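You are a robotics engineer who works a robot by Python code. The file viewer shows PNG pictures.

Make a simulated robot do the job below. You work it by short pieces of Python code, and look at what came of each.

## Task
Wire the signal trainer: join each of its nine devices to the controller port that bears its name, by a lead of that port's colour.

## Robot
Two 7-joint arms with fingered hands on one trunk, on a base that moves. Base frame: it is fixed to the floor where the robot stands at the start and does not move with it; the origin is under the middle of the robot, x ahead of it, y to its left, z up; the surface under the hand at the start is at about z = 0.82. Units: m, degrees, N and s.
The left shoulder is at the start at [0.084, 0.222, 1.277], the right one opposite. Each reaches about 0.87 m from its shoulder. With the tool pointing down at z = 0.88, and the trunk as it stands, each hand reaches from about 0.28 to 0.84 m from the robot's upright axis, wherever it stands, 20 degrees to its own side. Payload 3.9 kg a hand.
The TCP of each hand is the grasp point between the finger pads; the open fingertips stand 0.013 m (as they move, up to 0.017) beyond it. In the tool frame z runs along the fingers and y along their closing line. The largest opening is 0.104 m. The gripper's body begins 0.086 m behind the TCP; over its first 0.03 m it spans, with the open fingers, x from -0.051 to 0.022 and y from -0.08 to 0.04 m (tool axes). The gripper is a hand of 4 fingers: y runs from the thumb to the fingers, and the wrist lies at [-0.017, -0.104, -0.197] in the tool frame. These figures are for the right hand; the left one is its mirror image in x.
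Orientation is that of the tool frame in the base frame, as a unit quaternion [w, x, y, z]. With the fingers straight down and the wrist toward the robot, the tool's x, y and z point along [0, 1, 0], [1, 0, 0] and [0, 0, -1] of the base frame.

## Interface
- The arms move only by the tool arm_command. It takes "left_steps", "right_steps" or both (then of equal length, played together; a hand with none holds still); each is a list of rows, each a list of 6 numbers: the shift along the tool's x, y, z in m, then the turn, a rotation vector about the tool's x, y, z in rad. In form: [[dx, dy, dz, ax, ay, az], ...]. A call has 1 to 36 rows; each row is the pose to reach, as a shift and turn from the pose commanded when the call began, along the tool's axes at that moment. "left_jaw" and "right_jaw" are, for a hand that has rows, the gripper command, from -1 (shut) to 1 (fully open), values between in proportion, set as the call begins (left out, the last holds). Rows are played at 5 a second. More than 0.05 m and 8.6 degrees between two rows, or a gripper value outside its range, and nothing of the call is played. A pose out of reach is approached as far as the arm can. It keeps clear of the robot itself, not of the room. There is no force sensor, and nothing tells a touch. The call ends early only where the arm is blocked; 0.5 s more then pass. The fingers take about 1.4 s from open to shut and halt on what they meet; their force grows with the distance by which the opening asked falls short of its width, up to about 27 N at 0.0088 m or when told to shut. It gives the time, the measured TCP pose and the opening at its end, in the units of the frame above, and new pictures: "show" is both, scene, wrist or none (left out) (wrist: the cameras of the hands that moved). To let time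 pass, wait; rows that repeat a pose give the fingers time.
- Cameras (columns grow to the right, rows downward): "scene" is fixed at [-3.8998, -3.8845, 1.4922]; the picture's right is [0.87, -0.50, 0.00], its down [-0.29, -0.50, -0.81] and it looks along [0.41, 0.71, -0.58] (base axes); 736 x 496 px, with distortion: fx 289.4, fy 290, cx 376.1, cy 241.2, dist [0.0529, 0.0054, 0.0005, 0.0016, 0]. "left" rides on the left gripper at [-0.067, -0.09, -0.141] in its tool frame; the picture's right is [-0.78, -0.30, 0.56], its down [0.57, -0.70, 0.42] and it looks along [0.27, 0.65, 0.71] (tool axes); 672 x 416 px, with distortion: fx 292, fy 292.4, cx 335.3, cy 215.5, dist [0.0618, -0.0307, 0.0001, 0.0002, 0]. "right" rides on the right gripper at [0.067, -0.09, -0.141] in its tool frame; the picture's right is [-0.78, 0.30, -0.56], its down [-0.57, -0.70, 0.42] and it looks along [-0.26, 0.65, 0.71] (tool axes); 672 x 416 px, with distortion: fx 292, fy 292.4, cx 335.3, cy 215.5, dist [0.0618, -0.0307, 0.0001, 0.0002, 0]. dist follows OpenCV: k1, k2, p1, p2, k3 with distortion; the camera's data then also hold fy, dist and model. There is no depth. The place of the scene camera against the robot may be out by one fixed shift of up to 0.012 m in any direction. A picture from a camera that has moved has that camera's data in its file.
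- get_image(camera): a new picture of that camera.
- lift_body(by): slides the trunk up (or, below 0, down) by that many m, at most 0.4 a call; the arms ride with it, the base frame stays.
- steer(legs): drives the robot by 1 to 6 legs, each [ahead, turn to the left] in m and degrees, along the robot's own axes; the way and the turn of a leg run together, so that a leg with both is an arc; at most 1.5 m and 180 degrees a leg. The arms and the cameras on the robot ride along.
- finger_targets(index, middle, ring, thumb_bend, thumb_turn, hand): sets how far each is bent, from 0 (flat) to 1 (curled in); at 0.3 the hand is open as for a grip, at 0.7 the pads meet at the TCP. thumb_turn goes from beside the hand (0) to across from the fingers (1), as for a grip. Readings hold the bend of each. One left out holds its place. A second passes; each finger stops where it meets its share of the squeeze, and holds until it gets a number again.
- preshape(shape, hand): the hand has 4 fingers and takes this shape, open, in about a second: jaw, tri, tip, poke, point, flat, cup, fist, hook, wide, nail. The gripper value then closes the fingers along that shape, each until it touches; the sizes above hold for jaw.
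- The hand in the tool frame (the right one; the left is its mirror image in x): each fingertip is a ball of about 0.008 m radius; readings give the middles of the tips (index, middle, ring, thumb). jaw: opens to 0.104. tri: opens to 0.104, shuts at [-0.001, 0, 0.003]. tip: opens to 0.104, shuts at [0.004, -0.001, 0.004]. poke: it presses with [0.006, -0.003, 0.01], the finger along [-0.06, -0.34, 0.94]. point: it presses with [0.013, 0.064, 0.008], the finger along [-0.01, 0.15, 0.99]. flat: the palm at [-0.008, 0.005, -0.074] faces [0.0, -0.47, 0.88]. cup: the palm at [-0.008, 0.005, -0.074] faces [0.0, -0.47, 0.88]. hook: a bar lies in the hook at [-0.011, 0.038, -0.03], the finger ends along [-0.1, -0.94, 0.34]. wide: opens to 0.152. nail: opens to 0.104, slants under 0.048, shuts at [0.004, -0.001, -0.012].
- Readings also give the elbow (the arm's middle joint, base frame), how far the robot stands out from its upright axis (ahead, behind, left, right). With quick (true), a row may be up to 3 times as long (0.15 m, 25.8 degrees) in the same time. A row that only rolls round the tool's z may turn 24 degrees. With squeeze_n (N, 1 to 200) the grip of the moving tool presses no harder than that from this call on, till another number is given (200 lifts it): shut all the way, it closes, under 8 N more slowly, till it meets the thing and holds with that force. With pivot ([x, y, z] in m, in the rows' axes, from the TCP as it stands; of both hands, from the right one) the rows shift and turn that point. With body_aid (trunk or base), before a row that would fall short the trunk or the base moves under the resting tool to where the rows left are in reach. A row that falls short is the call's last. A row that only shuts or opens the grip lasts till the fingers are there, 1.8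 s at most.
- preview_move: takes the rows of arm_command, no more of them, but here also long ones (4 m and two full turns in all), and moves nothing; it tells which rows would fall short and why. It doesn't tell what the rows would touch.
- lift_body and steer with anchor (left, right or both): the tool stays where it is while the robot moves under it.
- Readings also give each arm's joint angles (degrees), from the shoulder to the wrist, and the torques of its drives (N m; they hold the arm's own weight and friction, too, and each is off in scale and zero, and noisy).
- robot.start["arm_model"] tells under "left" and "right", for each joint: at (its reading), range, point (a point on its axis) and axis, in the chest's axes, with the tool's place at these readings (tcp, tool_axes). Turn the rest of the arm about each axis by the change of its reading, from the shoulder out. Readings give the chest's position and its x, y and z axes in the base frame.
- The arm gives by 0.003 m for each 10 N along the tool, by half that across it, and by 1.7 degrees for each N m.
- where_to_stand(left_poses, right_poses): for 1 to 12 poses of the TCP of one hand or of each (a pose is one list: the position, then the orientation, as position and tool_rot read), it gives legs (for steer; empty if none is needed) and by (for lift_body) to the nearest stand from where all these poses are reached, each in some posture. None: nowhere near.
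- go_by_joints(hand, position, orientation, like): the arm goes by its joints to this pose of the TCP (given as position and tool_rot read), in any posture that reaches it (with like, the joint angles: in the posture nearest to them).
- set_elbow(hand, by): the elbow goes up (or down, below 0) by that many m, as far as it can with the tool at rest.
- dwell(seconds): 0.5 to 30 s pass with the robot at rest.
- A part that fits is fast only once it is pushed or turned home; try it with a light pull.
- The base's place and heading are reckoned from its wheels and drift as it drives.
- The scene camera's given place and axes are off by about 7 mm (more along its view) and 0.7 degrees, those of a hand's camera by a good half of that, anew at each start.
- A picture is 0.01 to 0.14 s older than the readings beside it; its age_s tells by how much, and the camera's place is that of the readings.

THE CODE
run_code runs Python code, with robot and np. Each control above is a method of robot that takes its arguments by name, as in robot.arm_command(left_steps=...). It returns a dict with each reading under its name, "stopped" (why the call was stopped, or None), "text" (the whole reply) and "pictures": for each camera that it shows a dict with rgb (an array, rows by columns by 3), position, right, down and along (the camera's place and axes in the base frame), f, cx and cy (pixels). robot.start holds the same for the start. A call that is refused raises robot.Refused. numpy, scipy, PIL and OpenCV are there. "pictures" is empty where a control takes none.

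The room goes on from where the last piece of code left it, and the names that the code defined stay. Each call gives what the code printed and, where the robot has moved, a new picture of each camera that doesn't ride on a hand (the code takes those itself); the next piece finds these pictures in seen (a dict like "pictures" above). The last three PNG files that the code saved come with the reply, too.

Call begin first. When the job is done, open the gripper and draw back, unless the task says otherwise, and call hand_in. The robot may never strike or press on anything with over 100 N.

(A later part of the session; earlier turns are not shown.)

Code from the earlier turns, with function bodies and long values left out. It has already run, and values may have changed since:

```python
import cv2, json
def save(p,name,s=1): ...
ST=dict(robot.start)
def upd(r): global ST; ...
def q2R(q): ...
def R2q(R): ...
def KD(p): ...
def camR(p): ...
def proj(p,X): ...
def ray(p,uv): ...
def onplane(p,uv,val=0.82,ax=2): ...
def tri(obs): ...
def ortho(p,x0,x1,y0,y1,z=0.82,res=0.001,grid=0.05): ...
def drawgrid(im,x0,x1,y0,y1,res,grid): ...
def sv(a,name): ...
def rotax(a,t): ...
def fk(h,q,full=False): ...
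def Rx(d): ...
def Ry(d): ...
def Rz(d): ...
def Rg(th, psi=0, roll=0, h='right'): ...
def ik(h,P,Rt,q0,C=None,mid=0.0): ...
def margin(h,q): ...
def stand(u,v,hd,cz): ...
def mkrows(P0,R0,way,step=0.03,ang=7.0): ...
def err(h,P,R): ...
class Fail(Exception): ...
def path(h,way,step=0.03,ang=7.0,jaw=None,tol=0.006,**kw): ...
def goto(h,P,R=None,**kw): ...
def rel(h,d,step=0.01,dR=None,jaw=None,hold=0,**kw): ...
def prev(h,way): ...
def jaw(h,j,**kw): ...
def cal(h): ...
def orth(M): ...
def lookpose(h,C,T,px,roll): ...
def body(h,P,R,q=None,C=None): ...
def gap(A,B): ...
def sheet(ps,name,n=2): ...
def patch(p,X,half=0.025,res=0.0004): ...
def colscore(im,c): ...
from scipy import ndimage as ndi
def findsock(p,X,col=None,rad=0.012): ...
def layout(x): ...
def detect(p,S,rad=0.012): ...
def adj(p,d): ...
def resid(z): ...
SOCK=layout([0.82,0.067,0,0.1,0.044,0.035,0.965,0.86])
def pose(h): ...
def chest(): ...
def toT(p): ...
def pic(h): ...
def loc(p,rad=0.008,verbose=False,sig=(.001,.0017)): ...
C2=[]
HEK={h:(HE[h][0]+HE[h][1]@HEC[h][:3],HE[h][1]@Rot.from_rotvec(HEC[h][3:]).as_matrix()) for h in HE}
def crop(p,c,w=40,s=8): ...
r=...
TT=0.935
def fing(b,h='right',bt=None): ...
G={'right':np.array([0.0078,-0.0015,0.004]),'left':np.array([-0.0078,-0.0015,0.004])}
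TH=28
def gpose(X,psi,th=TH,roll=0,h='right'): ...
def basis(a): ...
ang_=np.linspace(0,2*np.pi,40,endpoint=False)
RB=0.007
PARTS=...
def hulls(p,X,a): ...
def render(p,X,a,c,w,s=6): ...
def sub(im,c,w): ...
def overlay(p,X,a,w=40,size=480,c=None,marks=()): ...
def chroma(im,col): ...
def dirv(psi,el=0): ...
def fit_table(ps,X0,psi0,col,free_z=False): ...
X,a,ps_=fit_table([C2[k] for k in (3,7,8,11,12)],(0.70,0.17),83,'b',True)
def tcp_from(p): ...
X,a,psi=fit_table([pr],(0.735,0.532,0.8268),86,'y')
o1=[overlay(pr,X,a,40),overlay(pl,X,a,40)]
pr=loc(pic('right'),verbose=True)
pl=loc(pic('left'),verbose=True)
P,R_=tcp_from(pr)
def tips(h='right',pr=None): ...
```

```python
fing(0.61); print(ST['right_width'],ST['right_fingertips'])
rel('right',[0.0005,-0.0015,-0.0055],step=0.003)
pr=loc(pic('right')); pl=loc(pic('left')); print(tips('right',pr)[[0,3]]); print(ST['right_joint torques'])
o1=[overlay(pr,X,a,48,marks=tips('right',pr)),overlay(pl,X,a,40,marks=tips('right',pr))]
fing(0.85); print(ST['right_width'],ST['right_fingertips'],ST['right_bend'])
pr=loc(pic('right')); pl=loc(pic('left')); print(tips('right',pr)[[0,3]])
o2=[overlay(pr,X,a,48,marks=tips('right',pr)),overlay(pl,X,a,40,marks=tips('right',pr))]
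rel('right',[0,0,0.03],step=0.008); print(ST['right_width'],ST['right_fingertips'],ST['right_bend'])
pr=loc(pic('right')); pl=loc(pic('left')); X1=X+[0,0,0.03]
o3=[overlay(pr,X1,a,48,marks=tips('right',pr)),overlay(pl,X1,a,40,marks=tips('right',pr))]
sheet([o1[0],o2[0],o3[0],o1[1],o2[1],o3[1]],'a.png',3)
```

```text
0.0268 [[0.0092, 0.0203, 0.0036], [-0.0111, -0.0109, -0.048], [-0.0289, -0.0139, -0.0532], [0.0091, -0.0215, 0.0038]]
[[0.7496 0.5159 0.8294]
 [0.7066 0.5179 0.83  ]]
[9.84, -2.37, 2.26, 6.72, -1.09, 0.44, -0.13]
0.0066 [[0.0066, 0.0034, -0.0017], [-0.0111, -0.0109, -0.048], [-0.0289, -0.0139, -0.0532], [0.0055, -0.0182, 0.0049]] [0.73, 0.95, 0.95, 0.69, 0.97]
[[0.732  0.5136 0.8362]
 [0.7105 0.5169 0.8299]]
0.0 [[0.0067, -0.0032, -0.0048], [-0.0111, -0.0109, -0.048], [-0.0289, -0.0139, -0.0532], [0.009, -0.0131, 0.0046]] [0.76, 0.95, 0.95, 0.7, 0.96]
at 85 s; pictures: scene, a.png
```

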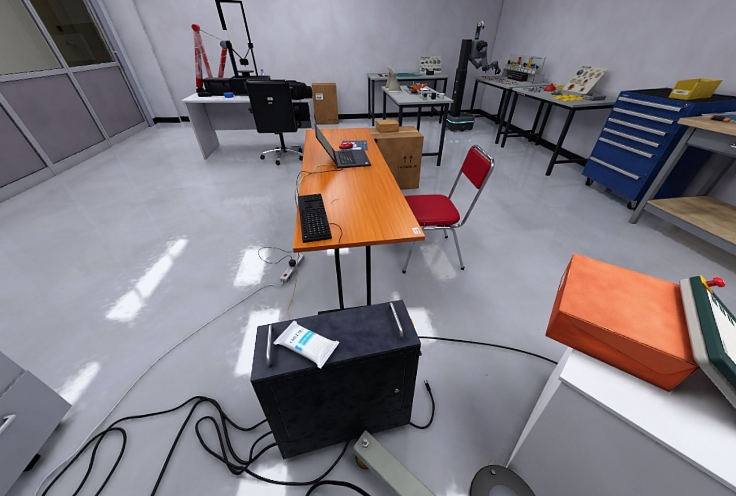

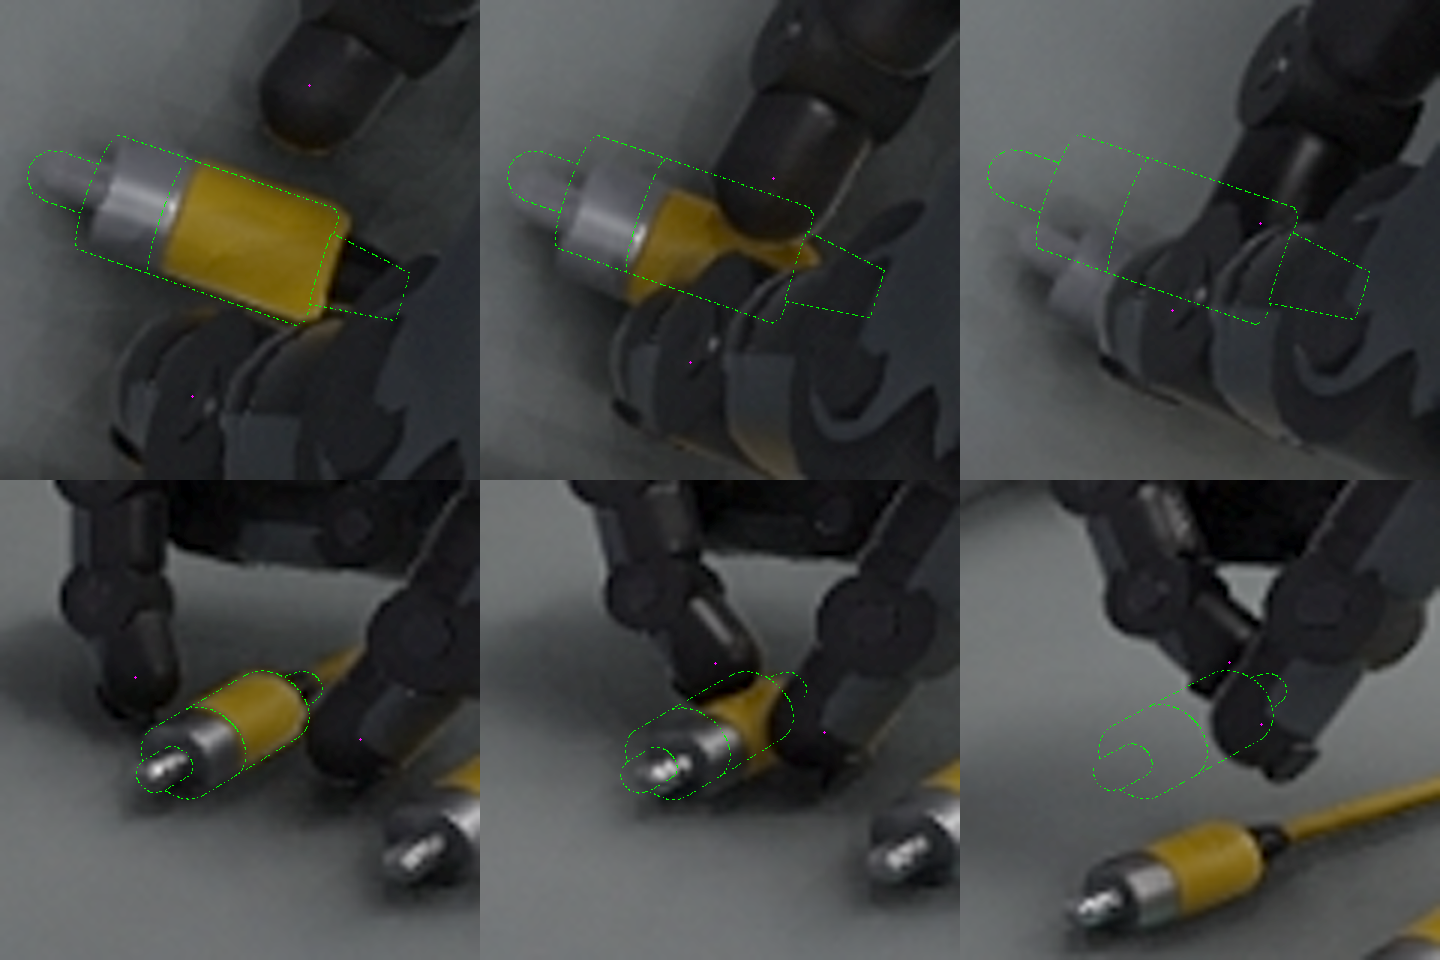

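```python
fing(0.61)
def locate(X0,psi0,col,h='right',th=TH):
    a=dirv(psi0); goto(h,*gpose(np.array([X0[0],X0[1],0.872])-0.045*a,psi0,th,0,h))
    p=loc(pic(h)); X,a,psi=fit_table([p],(X0[0],X0[1],0.8268),psi0,col); return X,a,psi,p
X,a,psi,pr=locate(X,psi,'y'); print(X,psi)
def descend(X,psi,h='right',th=TH,zg=0.8285,col=None):
    goto(h,*gpose([X[0],X[1],0.850],psi,th,0,h))
    p=loc(pic(h)); P,R_=tcp_from(p); g=P+R_@G[h]
    rel(h,np.array([X[0],X[1],0.838])-g,step=0.008)
    p=loc(pic(h)); P,R_=tcp_from(p); g2=P+R_@G[h]
    g2=(g2+np.array([X[0],X[1],0.838]))/2
    rel(h,np.array([X[0],X[1],zg])-g2,step=0.004)
descend(X,psi)
pr=loc(pic('right')); pl=loc(pic('left')); print(tips('right',pr)[[0,3]]); print(ST['right_joint torques'],ST['right_fingertips'])
o1=[overlay(pr,X,a,48,marks=tips('right',pr)),overlay(pl,X,a,40,marks=tips('right',pr))]
fing(0.66); print(ST['right_width'],ST['right_fingertips'],ST['right_bend'])
fing(0.70); print(ST['right_width'],ST['right_fingertips'],ST['right_bend'])
pr=loc(pic('right')); pl=loc(pic('left')); print(tips('right',pr)[[0,3]])
o2=[overlay(pr,X,a,48,marks=tips('right',pr)),overlay(pl,X,a,40,marks=tips('right',pr))]
rel('right',[0,0,0.016],step=0.006); print(ST['right_width'],ST['right_fingertips'],ST['right_bend'])
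pr=loc(pic('right')); pl=loc(pic('left')); X1=X+[0,0,0.016]
o3=[overlay(pr,X1,a,48,marks=tips('right',pr)),overlay(pl,X1,a,40,marks=tips('right',pr))]
sheet([o1[0],o2[0],o3[0],o1[1],o2[1],o3[1]],'a.png',3)
```

```text
[0.7292 0.5175 0.8268] 75.82890995270282
[[0.7512 0.5137 0.8307]
 [0.7107 0.5232 0.8312]]
[10.63, -3.67, 2.4, 7.97, -1.26, 0.7, 0.03] [[0.0089, 0.0188, 0.0039], [-0.0111, -0.0109, -0.048], [-0.0289, -0.0139, -0.0532], [0.0083, -0.0228, 0.0032]]
0.0133 [[0.008, 0.013, 0.0035], [-0.0111, -0.0109, -0.048], [-0.0289, -0.0139, -0.0532], [0.0091, -0.015, 0.0038]] [0.66, 0.95, 0.95, 0.66, 0.95]
0.0083 [[0.0078, 0.0124, 0.0062], [-0.0111, -0.0109, -0.048], [-0.0289, -0.0139, -0.0532], [0.0087, -0.0107, 0.0047]] [0.63, 0.95, 0.95, 0.7, 0.96]
[[0.7431 0.5153 0.8306]
 [0.7207 0.5211 0.8324]]
0.0078 [[0.0078, 0.0124, 0.0062], [-0.0111, -0.0109, -0.048], [-0.0289, -0.0139, -0.0532], [0.0059, -0.0116, 0.0043]] [0.63, 0.95, 0.95, 0.7, 0.97]
at 92 s; pictures: scene, a.png
```

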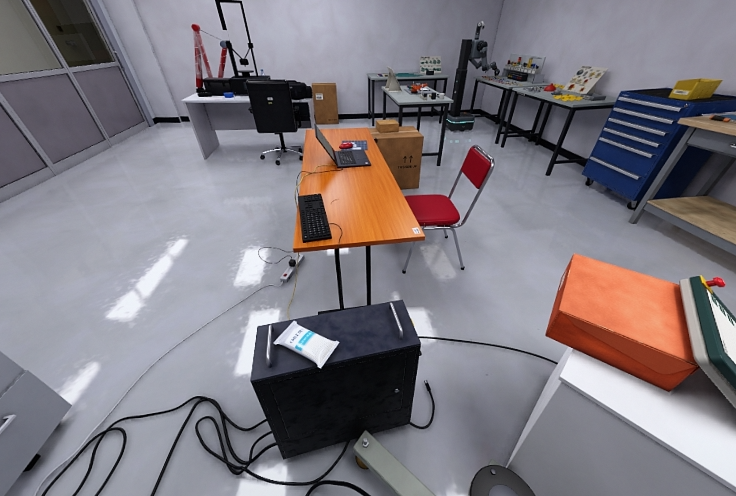

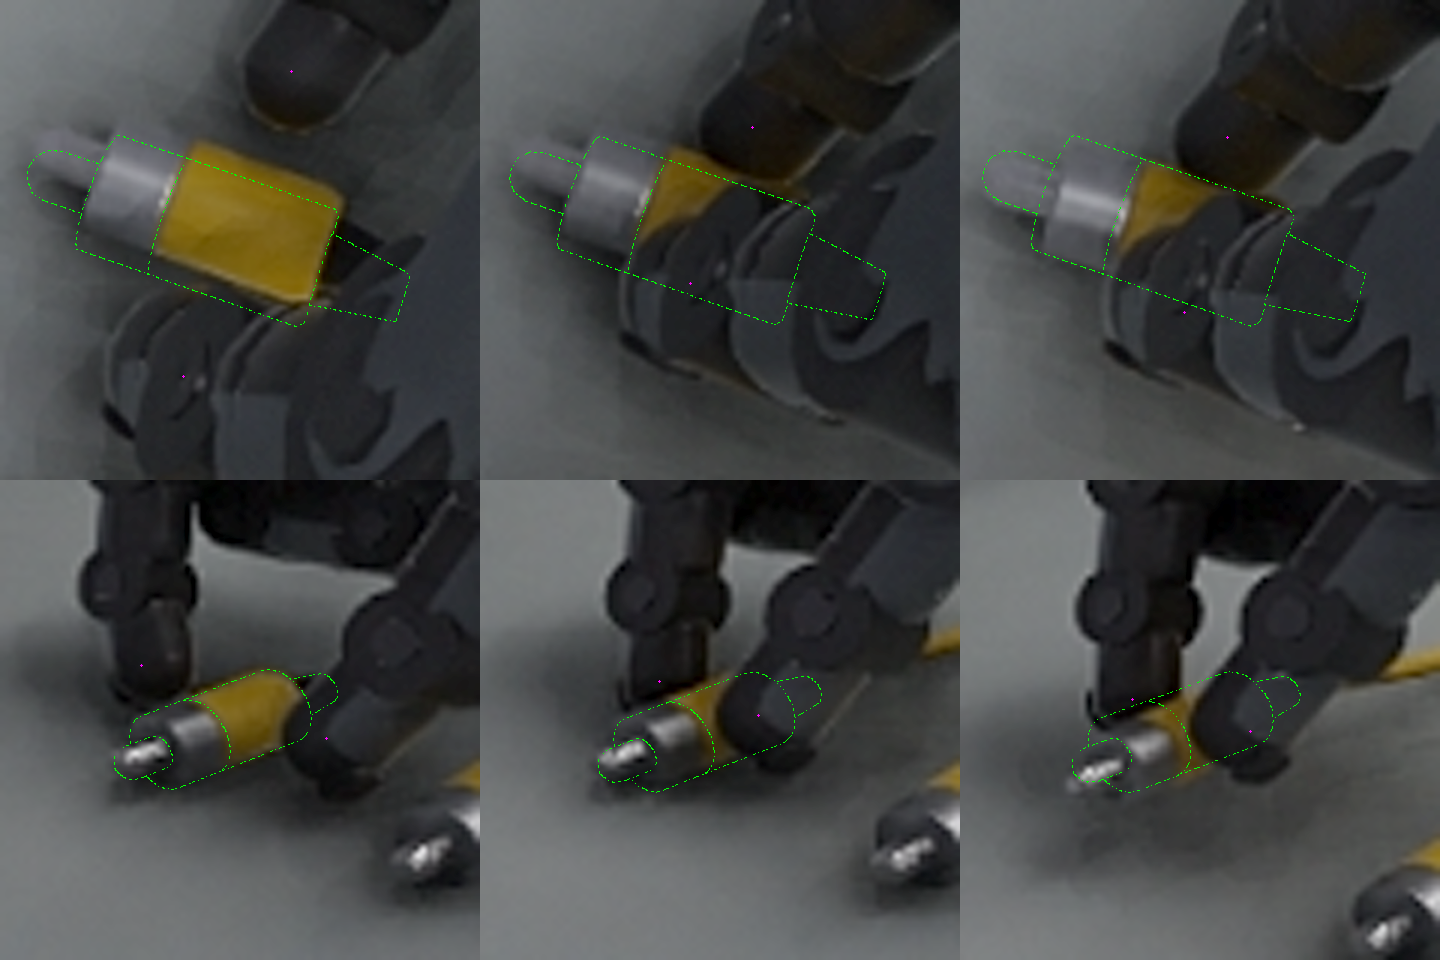

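```python
rel('right',[0,0,0.04],step=0.008); print(ST['right_width'],ST['right_fingertips'])
pr=loc(pic('right')); X1=X+[0,0,0.056]
o=[overlay(pr,X1,a,48)]
T=X1
P,R_=lookpose('left',T+[-0.02,0.17,0.03],T,(560,200),0); A=body('left',P,R_); print(P,'zmin %.3f umax %.3f gap %.3f'%((A[:,2]-A[:,3]).min(),(A[:,0]+A[:,3]).max(),gap(A,body('right',*pose('right'),ST['right_joint angles']))))
print(prev('left',[(P,R_)]))
upd(robot.dwell(seconds=3)); print(ST['right_width'],ST['right_fingertips'])
pr=loc(pic('right')); pl=loc(pic('left')); o+=[overlay(pr,X1,a,48),overlay(pl,X1,a,40)]
sheet(o,'a.png',3)
```

```text
0.0077 [[0.0078, 0.0124, 0.0062], [-0.0111, -0.0109, -0.048], [-0.0289, -0.0139, -0.0532], [0.0065, -0.0101, 0.0039]]
[0.8314 0.5721 0.8486] zmin 0.828 umax 0.893 gap 0.087
every row is in reach
left fingertips at the last pose, as now bent (base frame): [[1.0, 0.191, 0.89], [1.02, 0.193, 0.879], [1.041, 0.2, 0.869], [0.953, 0.268, 0.812]]
0.0077 [[0.0078, 0.0124, 0.0062], [-0.0111, -0.0109, -0.048], [-0.0289, -0.0139, -0.0532], [0.0065, -0.0101, 0.0039]]
at 96 s; pictures: scene, a.png
```

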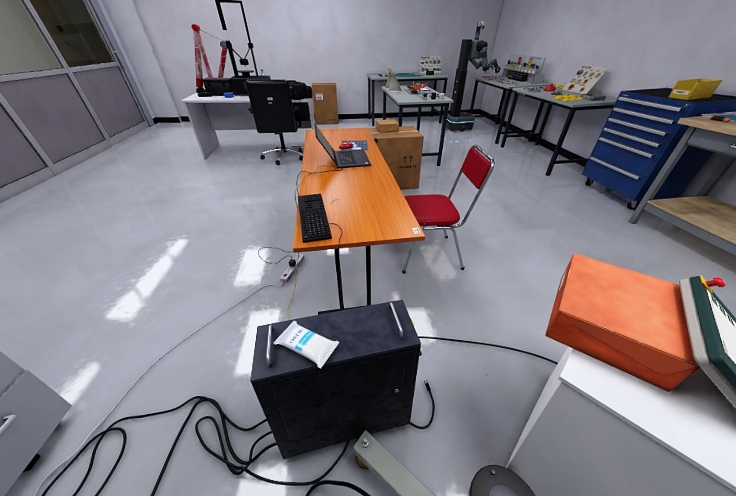

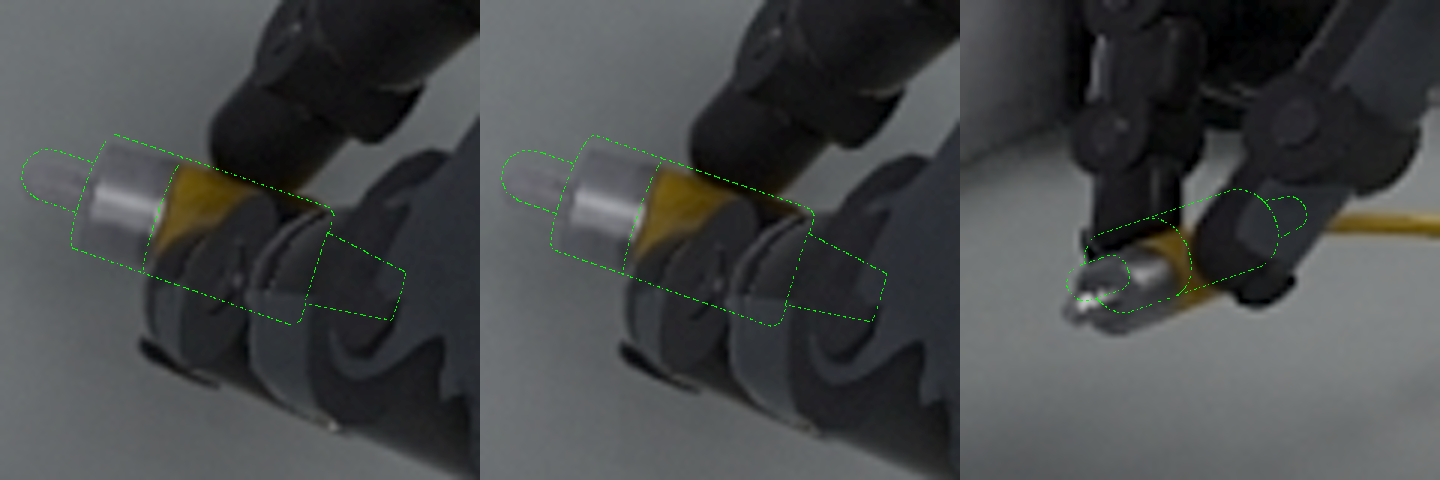

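```python
S=SOCK[9]
way=[gpose([0.72,0.42,0.92],60),gpose([0.70,0.30,0.92],20),gpose([0.73,S[1],0.875],0)]
print(prev('right',way))
path('right',way,step=0.02,ang=5); print(ST['right_width'],ST['right_joint angles'])
T=np.array([0.75,S[1],0.87])
best=[]
for off in ([-0.05,0.26,0.08],[-0.08,0.25,0.1],[-0.03,0.28,0.12]):
  for px in ((400,100),(450,150),(480,220)):
    for roll in (-30,0,30):
        P,R_=lookpose('left',T+off,T,px,roll); A=body('left',P,R_); print(off,px,roll,P,'zmin %.3f umax %.3f gap %.3f'%((A[:,2]-A[:,3]).min(),(A[:,0]+A[:,3]).max(),gap(A,body('right',*pose('right'),ST['right_joint angles']))))
pr=loc(pic('right'),verbose=True); save(pr,'r.png',2); save(pic('left'),'l.png',2)
```

```text
every row is in reach
right fingertips at the last pose, as now bent (base frame): [[0.762, -0.05, 0.875], [0.732, -0.013, 0.914], [0.716, -0.004, 0.91], [0.769, -0.029, 0.876]]
0.0 [4.5, 11.8, -31.0, 99.3, -32.7, -97.2, 129.3]
[-0.05, 0.26, 0.08] (400, 100) -30 [0.7074 0.39   0.8101] zmin 0.788 umax 0.811 gap 0.103
[-0.05, 0.26, 0.08] (400, 100) 0 [0.7594 0.3981 0.8164] zmin 0.801 umax 0.846 gap 0.108
[-0.05, 0.26, 0.08] (400, 100) 30 [0.8026 0.397  0.847 ] zmin 0.829 umax 0.858 gap 0.101
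[-0.05, 0.26, 0.08] (450, 150) -30 [0.7445 0.3888 0.8182] zmin 0.800 umax 0.833 gap 0.112
[-0.05, 0.26, 0.08] (450, 150) 0 [0.7877 0.3903 0.8405] zmin 0.822 umax 0.865 gap 0.118
[-0.05, 0.26, 0.08] (450, 150) 30 [0.8148 0.3833 0.8803] zmin 0.860 umax 0.862 gap 0.083
[-0.05, 0.26, 0.08] (480, 220) -30 [0.7756 0.3831 0.8392] zmin 0.820 umax 0.854 gap 0.114
[-0.05, 0.26, 0.08] (480, 220) 0 [0.8041 0.3783 0.8726] zmin 0.852 umax 0.874 gap 0.113
[-0.05, 0.26, 0.08] (480, 220) 30 [0.8123 0.367  0.9145] zmin 0.892 umax 0.858 gap 0.065
[-0.08, 0.25, 0.1] (400, 100) -30 [0.6877 0.3914 0.8226] zmin 0.801 umax 0.784 gap 0.093
[-0.08, 0.25, 0.1] (400, 100) 0 [0.7385 0.4052 0.8287] zmin 0.814 umax 0.824 gap 0.094
[-0.08, 0.25, 0.1] (400, 100) 30 [0.7823 0.4072 0.8586] zmin 0.841 umax 0.839 gap 0.084
[-0.08, 0.25, 0.1] (450, 150) -30 [0.7249 0.3941 0.8301] zmin 0.813 umax 0.808 gap 0.093
[-0.08, 0.25, 0.1] (450, 150) 0 [0.7681 0.3992 0.8518] zmin 0.834 umax 0.842 gap 0.094
[-0.08, 0.25, 0.1] (450, 150) 30 [0.7967 0.3928 0.8907] zmin 0.871 umax 0.844 gap 0.067
[-0.08, 0.25, 0.1] (480, 220) -30 [0.7569 0.3907 0.8501] zmin 0.833 umax 0.828 gap 0.093
[-0.08, 0.25, 0.1] (480, 220) 0 [0.7865 0.3871 0.8828] zmin 0.863 umax 0.852 gap 0.094
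[-0.08, 0.25, 0.1] (480, 220) 30 [0.7969 0.3741 0.9237] zmin 0.901 umax 0.840 gap 0.050
[-0.03, 0.28, 0.12] (400, 100) -30 [0.7163 0.4257 0.8387] zmin 0.818 umax 0.827 gap 0.116
[-0.03, 0.28, 0.12] (400, 100) 0 [0.7688 0.4287 0.8447] zmin 0.830 umax 0.857 gap 0.123
[-0.03, 0.28, 0.12] (400, 100) 30 [0.8122 0.4207 0.8741] zmin 0.857 umax 0.869 gap 0.097
[-0.03, 0.28, 0.12] (450, 150) -30 [0.7533 0.4206 0.8459] zmin 0.830 umax 0.846 gap 0.124
[-0.03, 0.28, 0.12] (450, 150) 0 [0.7967 0.416  0.8673] zmin 0.850 umax 0.877 gap 0.124
[-0.03, 0.28, 0.12] (450, 150) 30 [0.8236 0.4025 0.9055] zmin 0.886 umax 0.873 gap 0.084
[-0.03, 0.28, 0.12] (480, 220) -30 [0.784  0.41   0.8654] zmin 0.849 umax 0.867 gap 0.126
[-0.03, 0.28, 0.12] (480, 220) 0 [0.8124 0.3993 0.8975] zmin 0.878 umax 0.887 gap 0.119
[-0.03, 0.28, 0.12] (480, 220) 30 [0.8201 0.3829 0.9378] zmin 0.916 umax 0.869 gap 0.072
right loc [3, 9, 10, 11, 12, 13] [ 1.7318  0.1353  0.2338 -0.0418  0.27    0.5932] res 0.03
at 102 s; pictures: scene, r.png, l.png
```

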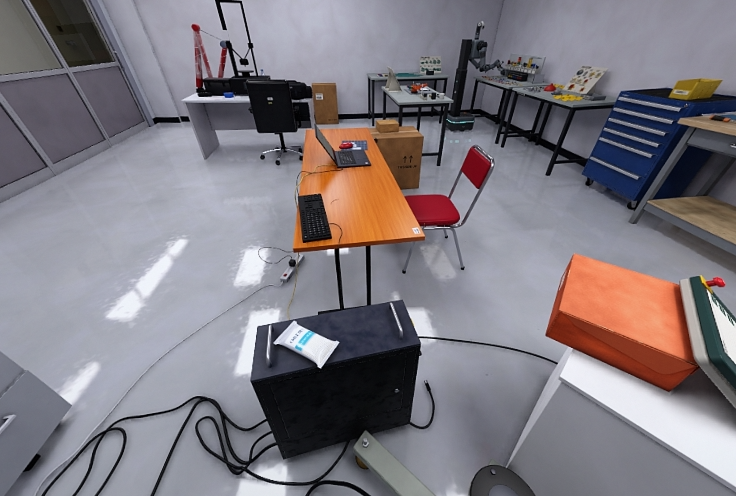

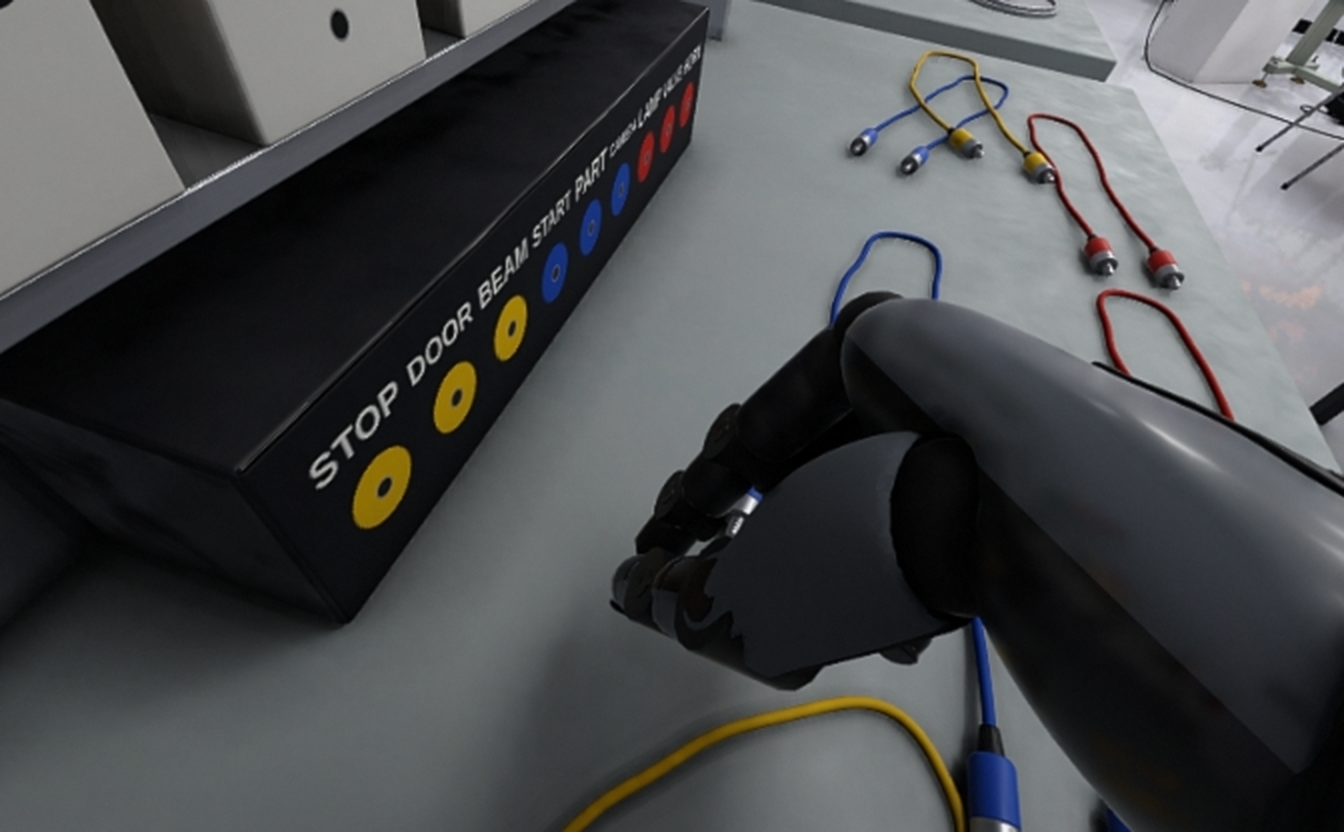

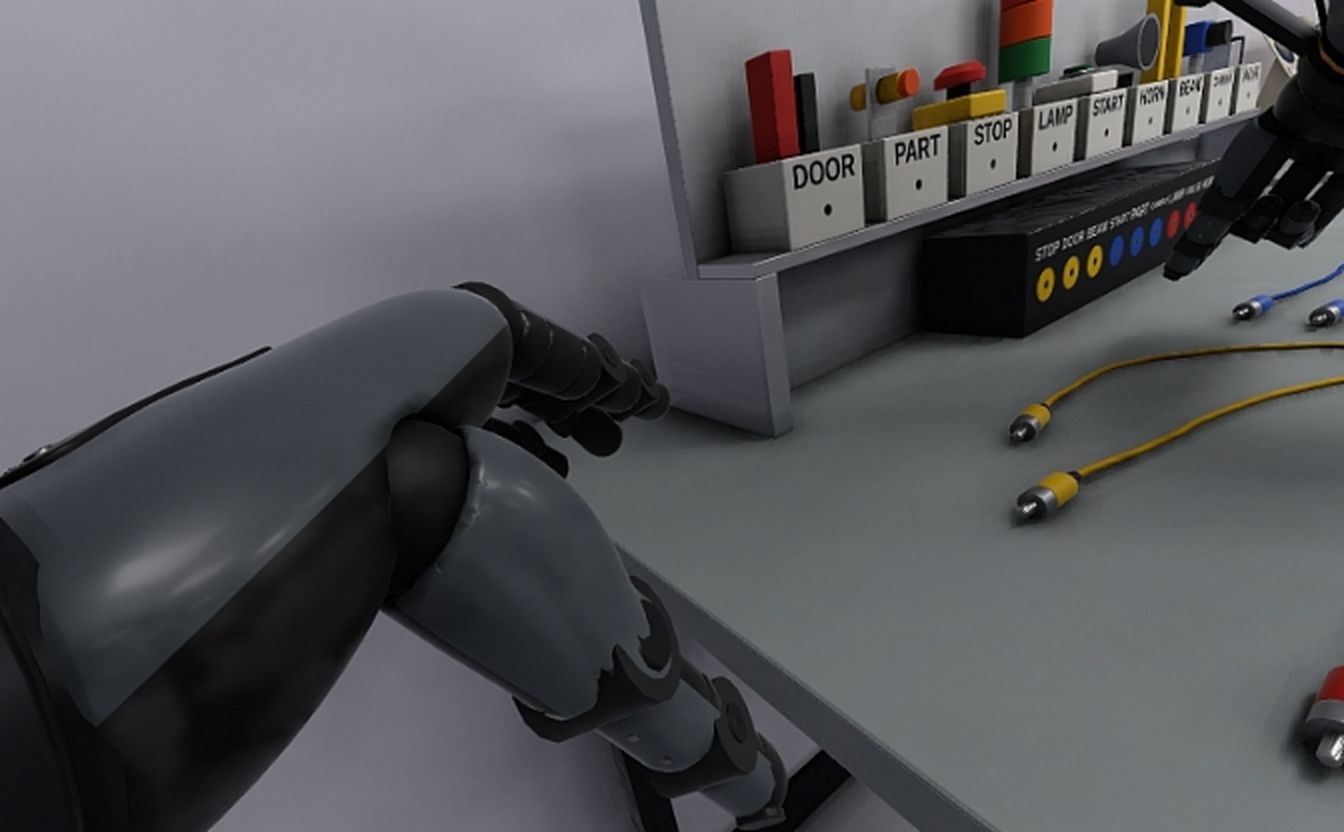

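```python
fing(0.6)
path('right',[gpose([0.68,0.26,0.93],30),gpose([0.66,0.40,0.97],90,0)])
T=pose('right')[0]
for px,roll in (((560,200),0),((580,200),20),((600,200),0)):
    P,R_=lookpose('left',T+[0,0.16,0.0],T,px,roll); A=body('left',P,R_); print(P,'zmin %.3f umax %.3f gap %.3f'%((A[:,2]-A[:,3]).min(),(A[:,0]+A[:,3]).max(),gap(A,body('right',*pose('right'),ST['right_joint angles']))))
P,R_=lookpose('left',T+[0,0.16,0.0],T,(570,200),0); print(prev('left',[(P,R_)]))
```

```text
[0.7711 0.4131 0.9347] zmin 0.894 umax 0.839 gap 0.068
[0.7839 0.4176 0.9764] zmin 0.914 umax 0.832 gap 0.056
[0.782  0.4221 0.9354] zmin 0.894 umax 0.845 gap 0.079
every row is in reach
left fingertips at the last pose, as now bent (base frame): [[0.887, 0.072, 0.983], [0.906, 0.07, 0.97], [0.927, 0.073, 0.958], [0.842, 0.14, 0.895]]
at 107 s; pictures: scene
```

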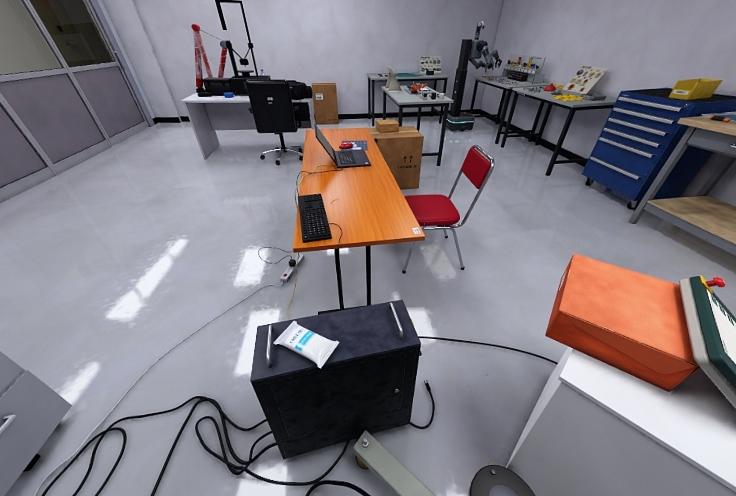

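```python
goto('right',[0.59,0.38,0.98],Rg(0,90)); T=pose('right')[0]
P,R_=lookpose('left',T+[0,0.14,-0.005],T,(570,200),0); goto('left',P,R_)
def sideview(p,h='right',x=0.005,half=0.04,res=0.00018):
    P,R_=pose(h); g=np.arange(-half,half,res); Y,Z=np.meshgrid(-g,g-0.01)
    W=np.stack([np.full_like(Y,x),Y,Z],-1)@R_.T+P; uv=proj(p,W).astype(np.float32)
    im=cv2.remap(p['rgb'],uv[...,0],uv[...,1],cv2.INTER_CUBIC); im=(255*(im/255.)**0.55).astype(np.uint8)
    for y in np.arange(-0.03,0.031,0.01):
        for z_ in np.arange(-0.04,0.021,0.01): cv2.drawMarker(im,(int((half-y)/res),int((z_+0.01+half)/res)),(0,255,255) if abs(y)+abs(z_)>1e-6 else (255,0,0),cv2.MARKER_CROSS,5,1)
    for t in np.array(ST[h+'_fingertips'])[[0,3]]: cv2.circle(im,(int((half-t[1])/res),int((t[2]+0.01+half)/res)),int(0.008/res),(0,255,0),1)
    return im
ims=[]
fing(0.65); ims.append(sideview(pic('left')))
for sh,js in (('tip',[-0.73]),('nail',[-0.3,-0.55,-0.73,-0.9])):
    upd(robot.preshape(shape=sh,hand='right'))
    for j in js:
        jaw('right',j); ims.append(sideview(pic('left'))); print(sh,j,ST['right_width'],ST['right_bend'],ST['right_fingertips'])
sheet(ims,'a.png',3); save(pic('left'),'l.png',2)
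```

```text
tip -0.73 0.0132 [0.67, 0.93, 0.95, 0.65, 1.0] [[0.0082, 0.0133, 0.0043], [-0.0112, -0.0034, -0.0459], [-0.0297, -0.007, -0.0539], [-0.0008, -0.0145, 0.0034]]
nail -0.3 0.0354 [0.7, 0.93, 0.95, 0.47, 1.0] [[0.0086, 0.0237, -0.0124], [-0.0112, -0.0034, -0.0459], [-0.0297, -0.007, -0.0539], [0.0007, -0.0269, -0.0138]]
nail -0.55 0.0232 [0.73, 0.93, 0.95, 0.5, 1.0] [[0.0089, 0.0161, -0.0132], [-0.0113, -0.0037, -0.0476], [-0.0297, -0.007, -0.0539], [0.0014, -0.0205, -0.0144]]
nail -0.73 0.0123 [0.74, 0.93, 0.95, 0.5, 1.0] [[0.0078, 0.0119, -0.0131], [-0.0111, -0.0037, -0.0465], [-0.0304, -0.0071, -0.055], [0.001, -0.0147, -0.0143]]
nail -0.9 0.0052 [0.75, 0.93, 0.95, 0.51, 1.0] [[0.0081, 0.0078, -0.0131], [-0.0111, -0.0037, -0.0465], [-0.0304, -0.0066, -0.0538], [0.001, -0.0093, -0.0143]]
at 121 s; pictures: scene, a.png, l.png
```

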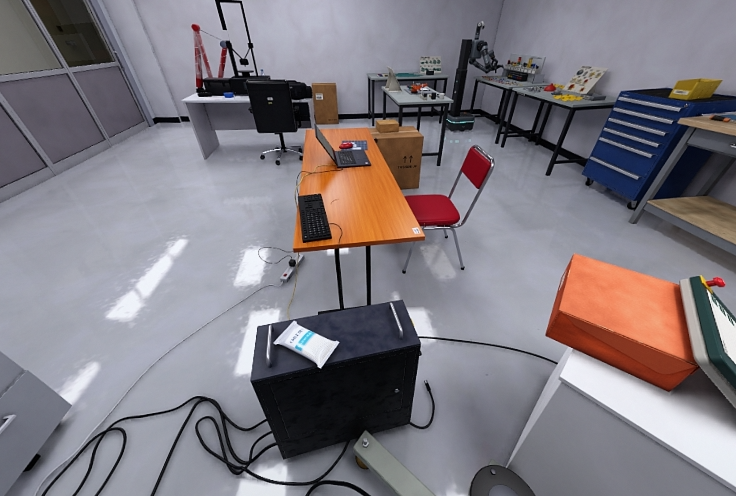

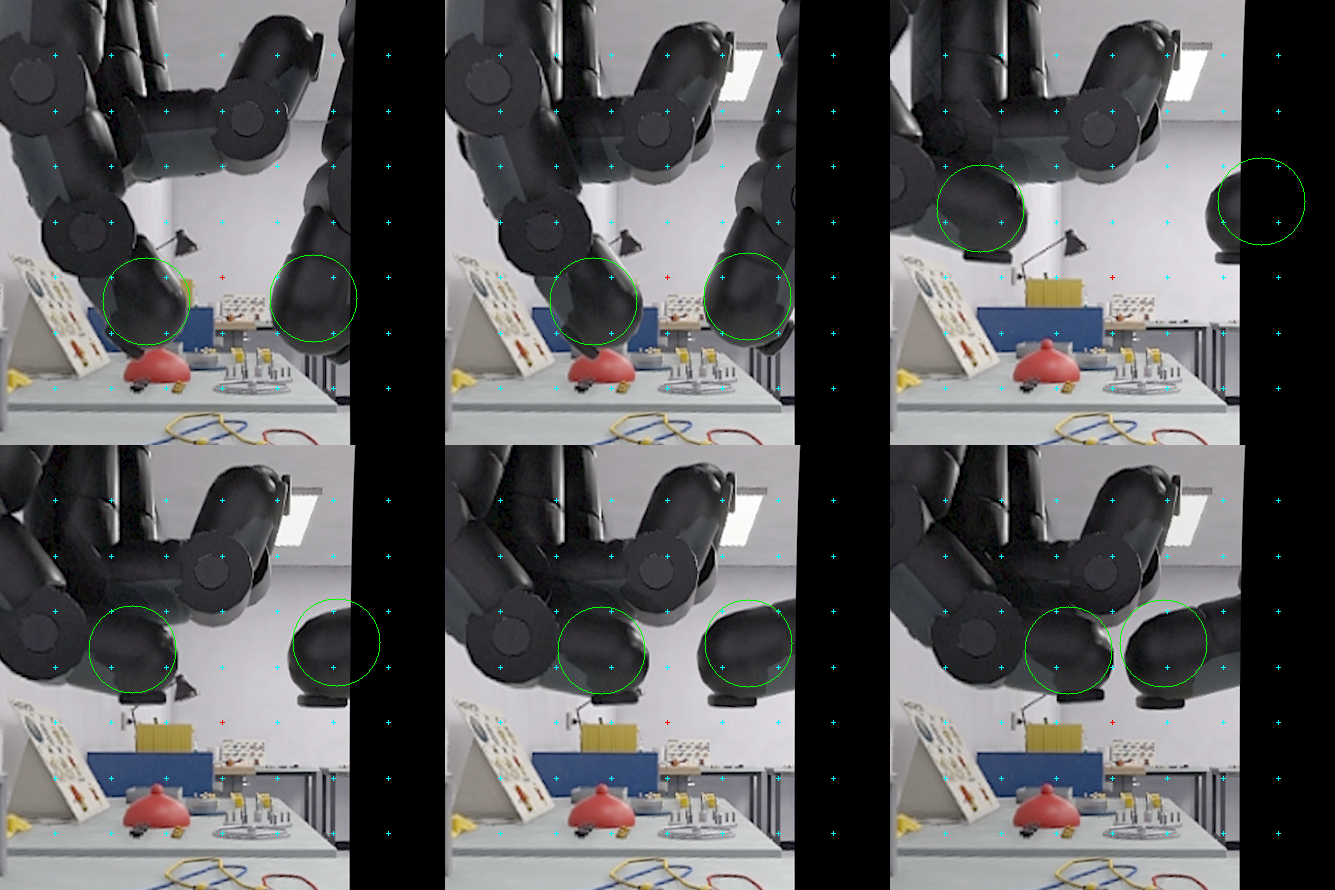

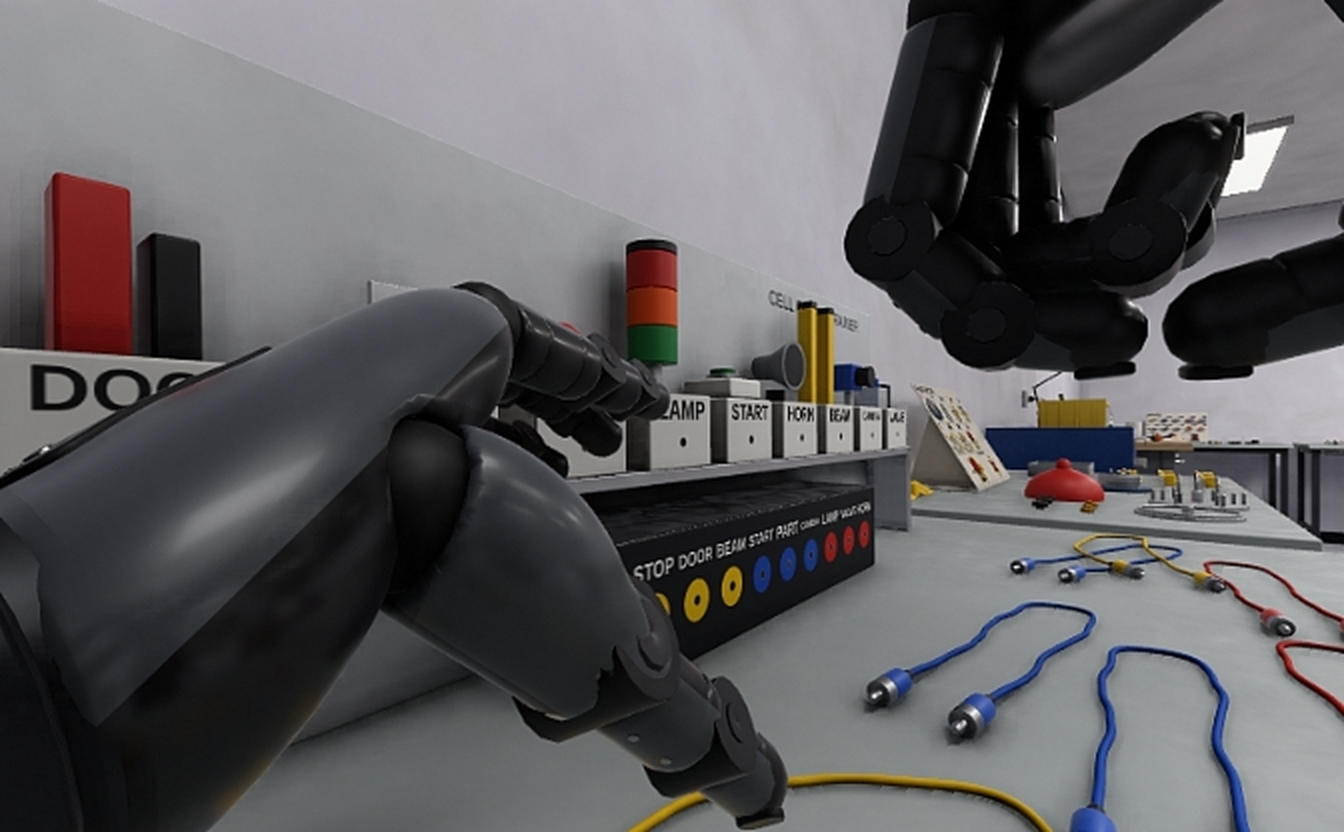

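```python
GRIP={'nail':(np.array([0.0045,-0.0013,-0.0135]),14.7),'fing':(np.array([0.0078,-0.0015,0.004]),0.0),'tip':(np.array([0.0044,-0.0008,0.0036]),13.)}
MODE='nail'; TH=25
def gdef(h,mode=None):
    g,yw=GRIP[mode or MODE]
    return (g,yw) if h=='right' else (g*[-1,1,1],-yw)
def gpose(X,psi,th=None,roll=0,h='right',mode=None):
    g,yw=gdef(h,mode); R=Rg(TH if th is None else th,psi,roll,h)@Rz(yw); return np.array(X,float)-R@g,R
jaw('right',-0.5)
P,R_=lookpose('left',[0.56,0.74,0.98],[0.72,0.47,0.85],(480,220),0); goto('left',P,R_)
goto('right',*gpose([0.72,0.40,0.90],100))
pr=loc(pic('right'),verbose=True); pl=loc(pic('left'),verbose=True)
sheet([pr,pl],'a.png'); sheet([ortho(pr,0.55,0.85,0.2,0.65,0.827,0.0007),ortho(pl,0.55,0.85,0.2,0.65,0.827,0.0007)],'b.png')
```

```text
right loc [1, 2] [-1.5699 -0.4505  0.493   0.1206 -0.7169 -0.35  ] res 0.01
left loc [0, 1, 2] [-0.7372 -0.2425 -0.3926  0.2638 -0.0598  0.2988] res 0.06
at 126 s; pictures: scene, a.png, b.png
```

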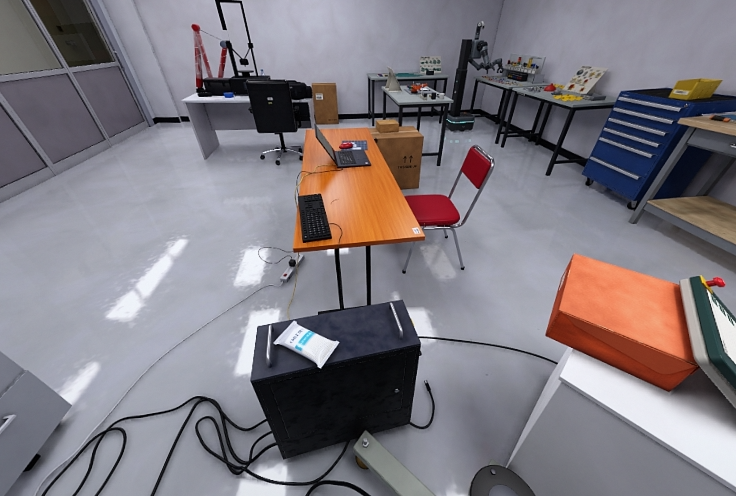

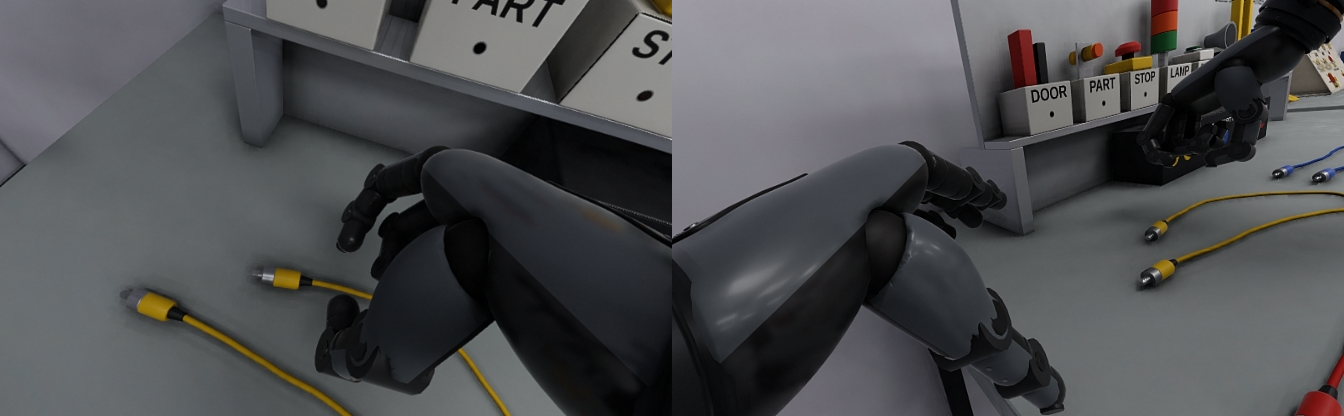

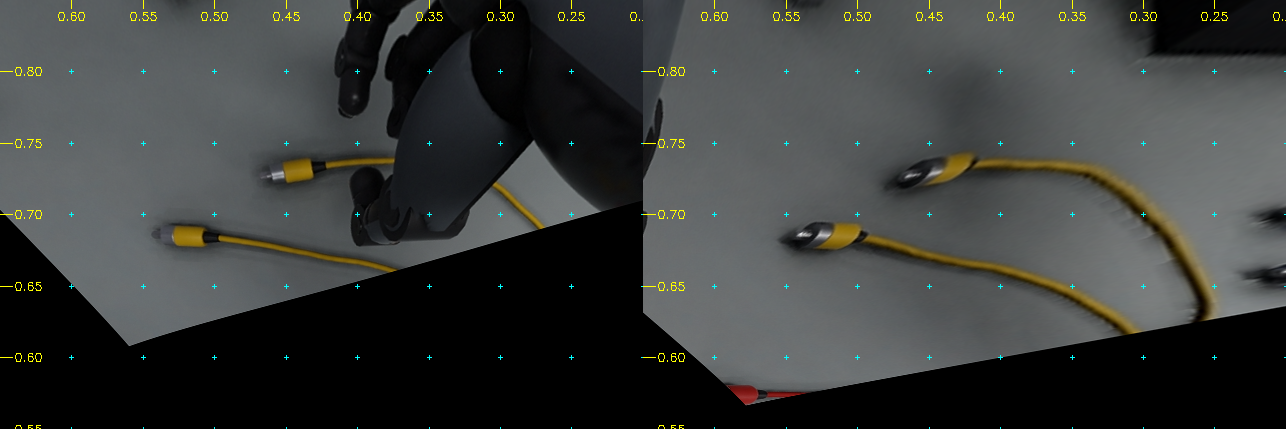

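```python
X,a,psi=fit_table([pr],(0.731,0.441,0.8268),100,'y'); print(X,psi)
def gnow(p,mode=None):
    P,R_=tcp_from(p); return P+R_@gdef(p['h'],mode)[0]
def descend(X,psi,h='right',th=None,zg=0.8298):
    goto(h,*gpose([X[0],X[1],0.853],psi,th,0,h))
    g=gnow(loc(pic(h)))
    rel(h,np.array([X[0],X[1],0.84])-g,step=0.008)
    g2=gnow(loc(pic(h))); g2=(g2+np.array([X[0],X[1],0.84]))/2
    rel(h,np.array([X[0],X[1],zg])-g2,step=0.004)
def two(X,a,w=(48,40)):
    global pr,pl
    pr=loc(pic('right')); pl=loc(pic('left')); t=tips('right',pr); print(t[[0,3]].round(4).tolist(),ST['right_width'],ST['right_bend'],ST['right_fingertips'][0],ST['right_fingertips'][3])
    return [overlay(pr,X,a,w[0],marks=t),overlay(pl,X,a,w[1],marks=t)]
descend(X,psi); o1=two(X,a)
jaw('right',-1,squeeze_n=8); o2=two(X,a)
rel('right',[0,0,0.015],step=0.005); o3=two(X+[0,0,0.015],a)
sheet([o1[0],o2[0],o3[0],o1[1],o2[1],o3[1]],'a.png',3)
```

```text
[0.731  0.441  0.8268] 99.74385470094326
[[0.7521, 0.4432, 0.8279], [0.7101, 0.4363, 0.8302]] 0.0263 [0.71, 0.93, 0.95, 0.5, 1.0] [0.0092, 0.0196, -0.0115] [-0.0003, -0.0219, -0.0133]
[[0.742, 0.4432, 0.8296], [0.7172, 0.4359, 0.8302]] 0.0089 [0.75, 0.94, 0.96, 0.5, 1.0] [0.0086, 0.0094, -0.0123] [-0.0002, -0.0148, -0.014]
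[[0.7424, 0.445, 0.8462], [0.7177, 0.4377, 0.8468]] 0.0083 [0.75, 1.0, 1.0, 0.5, 1.0] [0.0086, 0.0094, -0.0123] [-0.0002, -0.0148, -0.014]
at 131 s; pictures: scene, a.png
```

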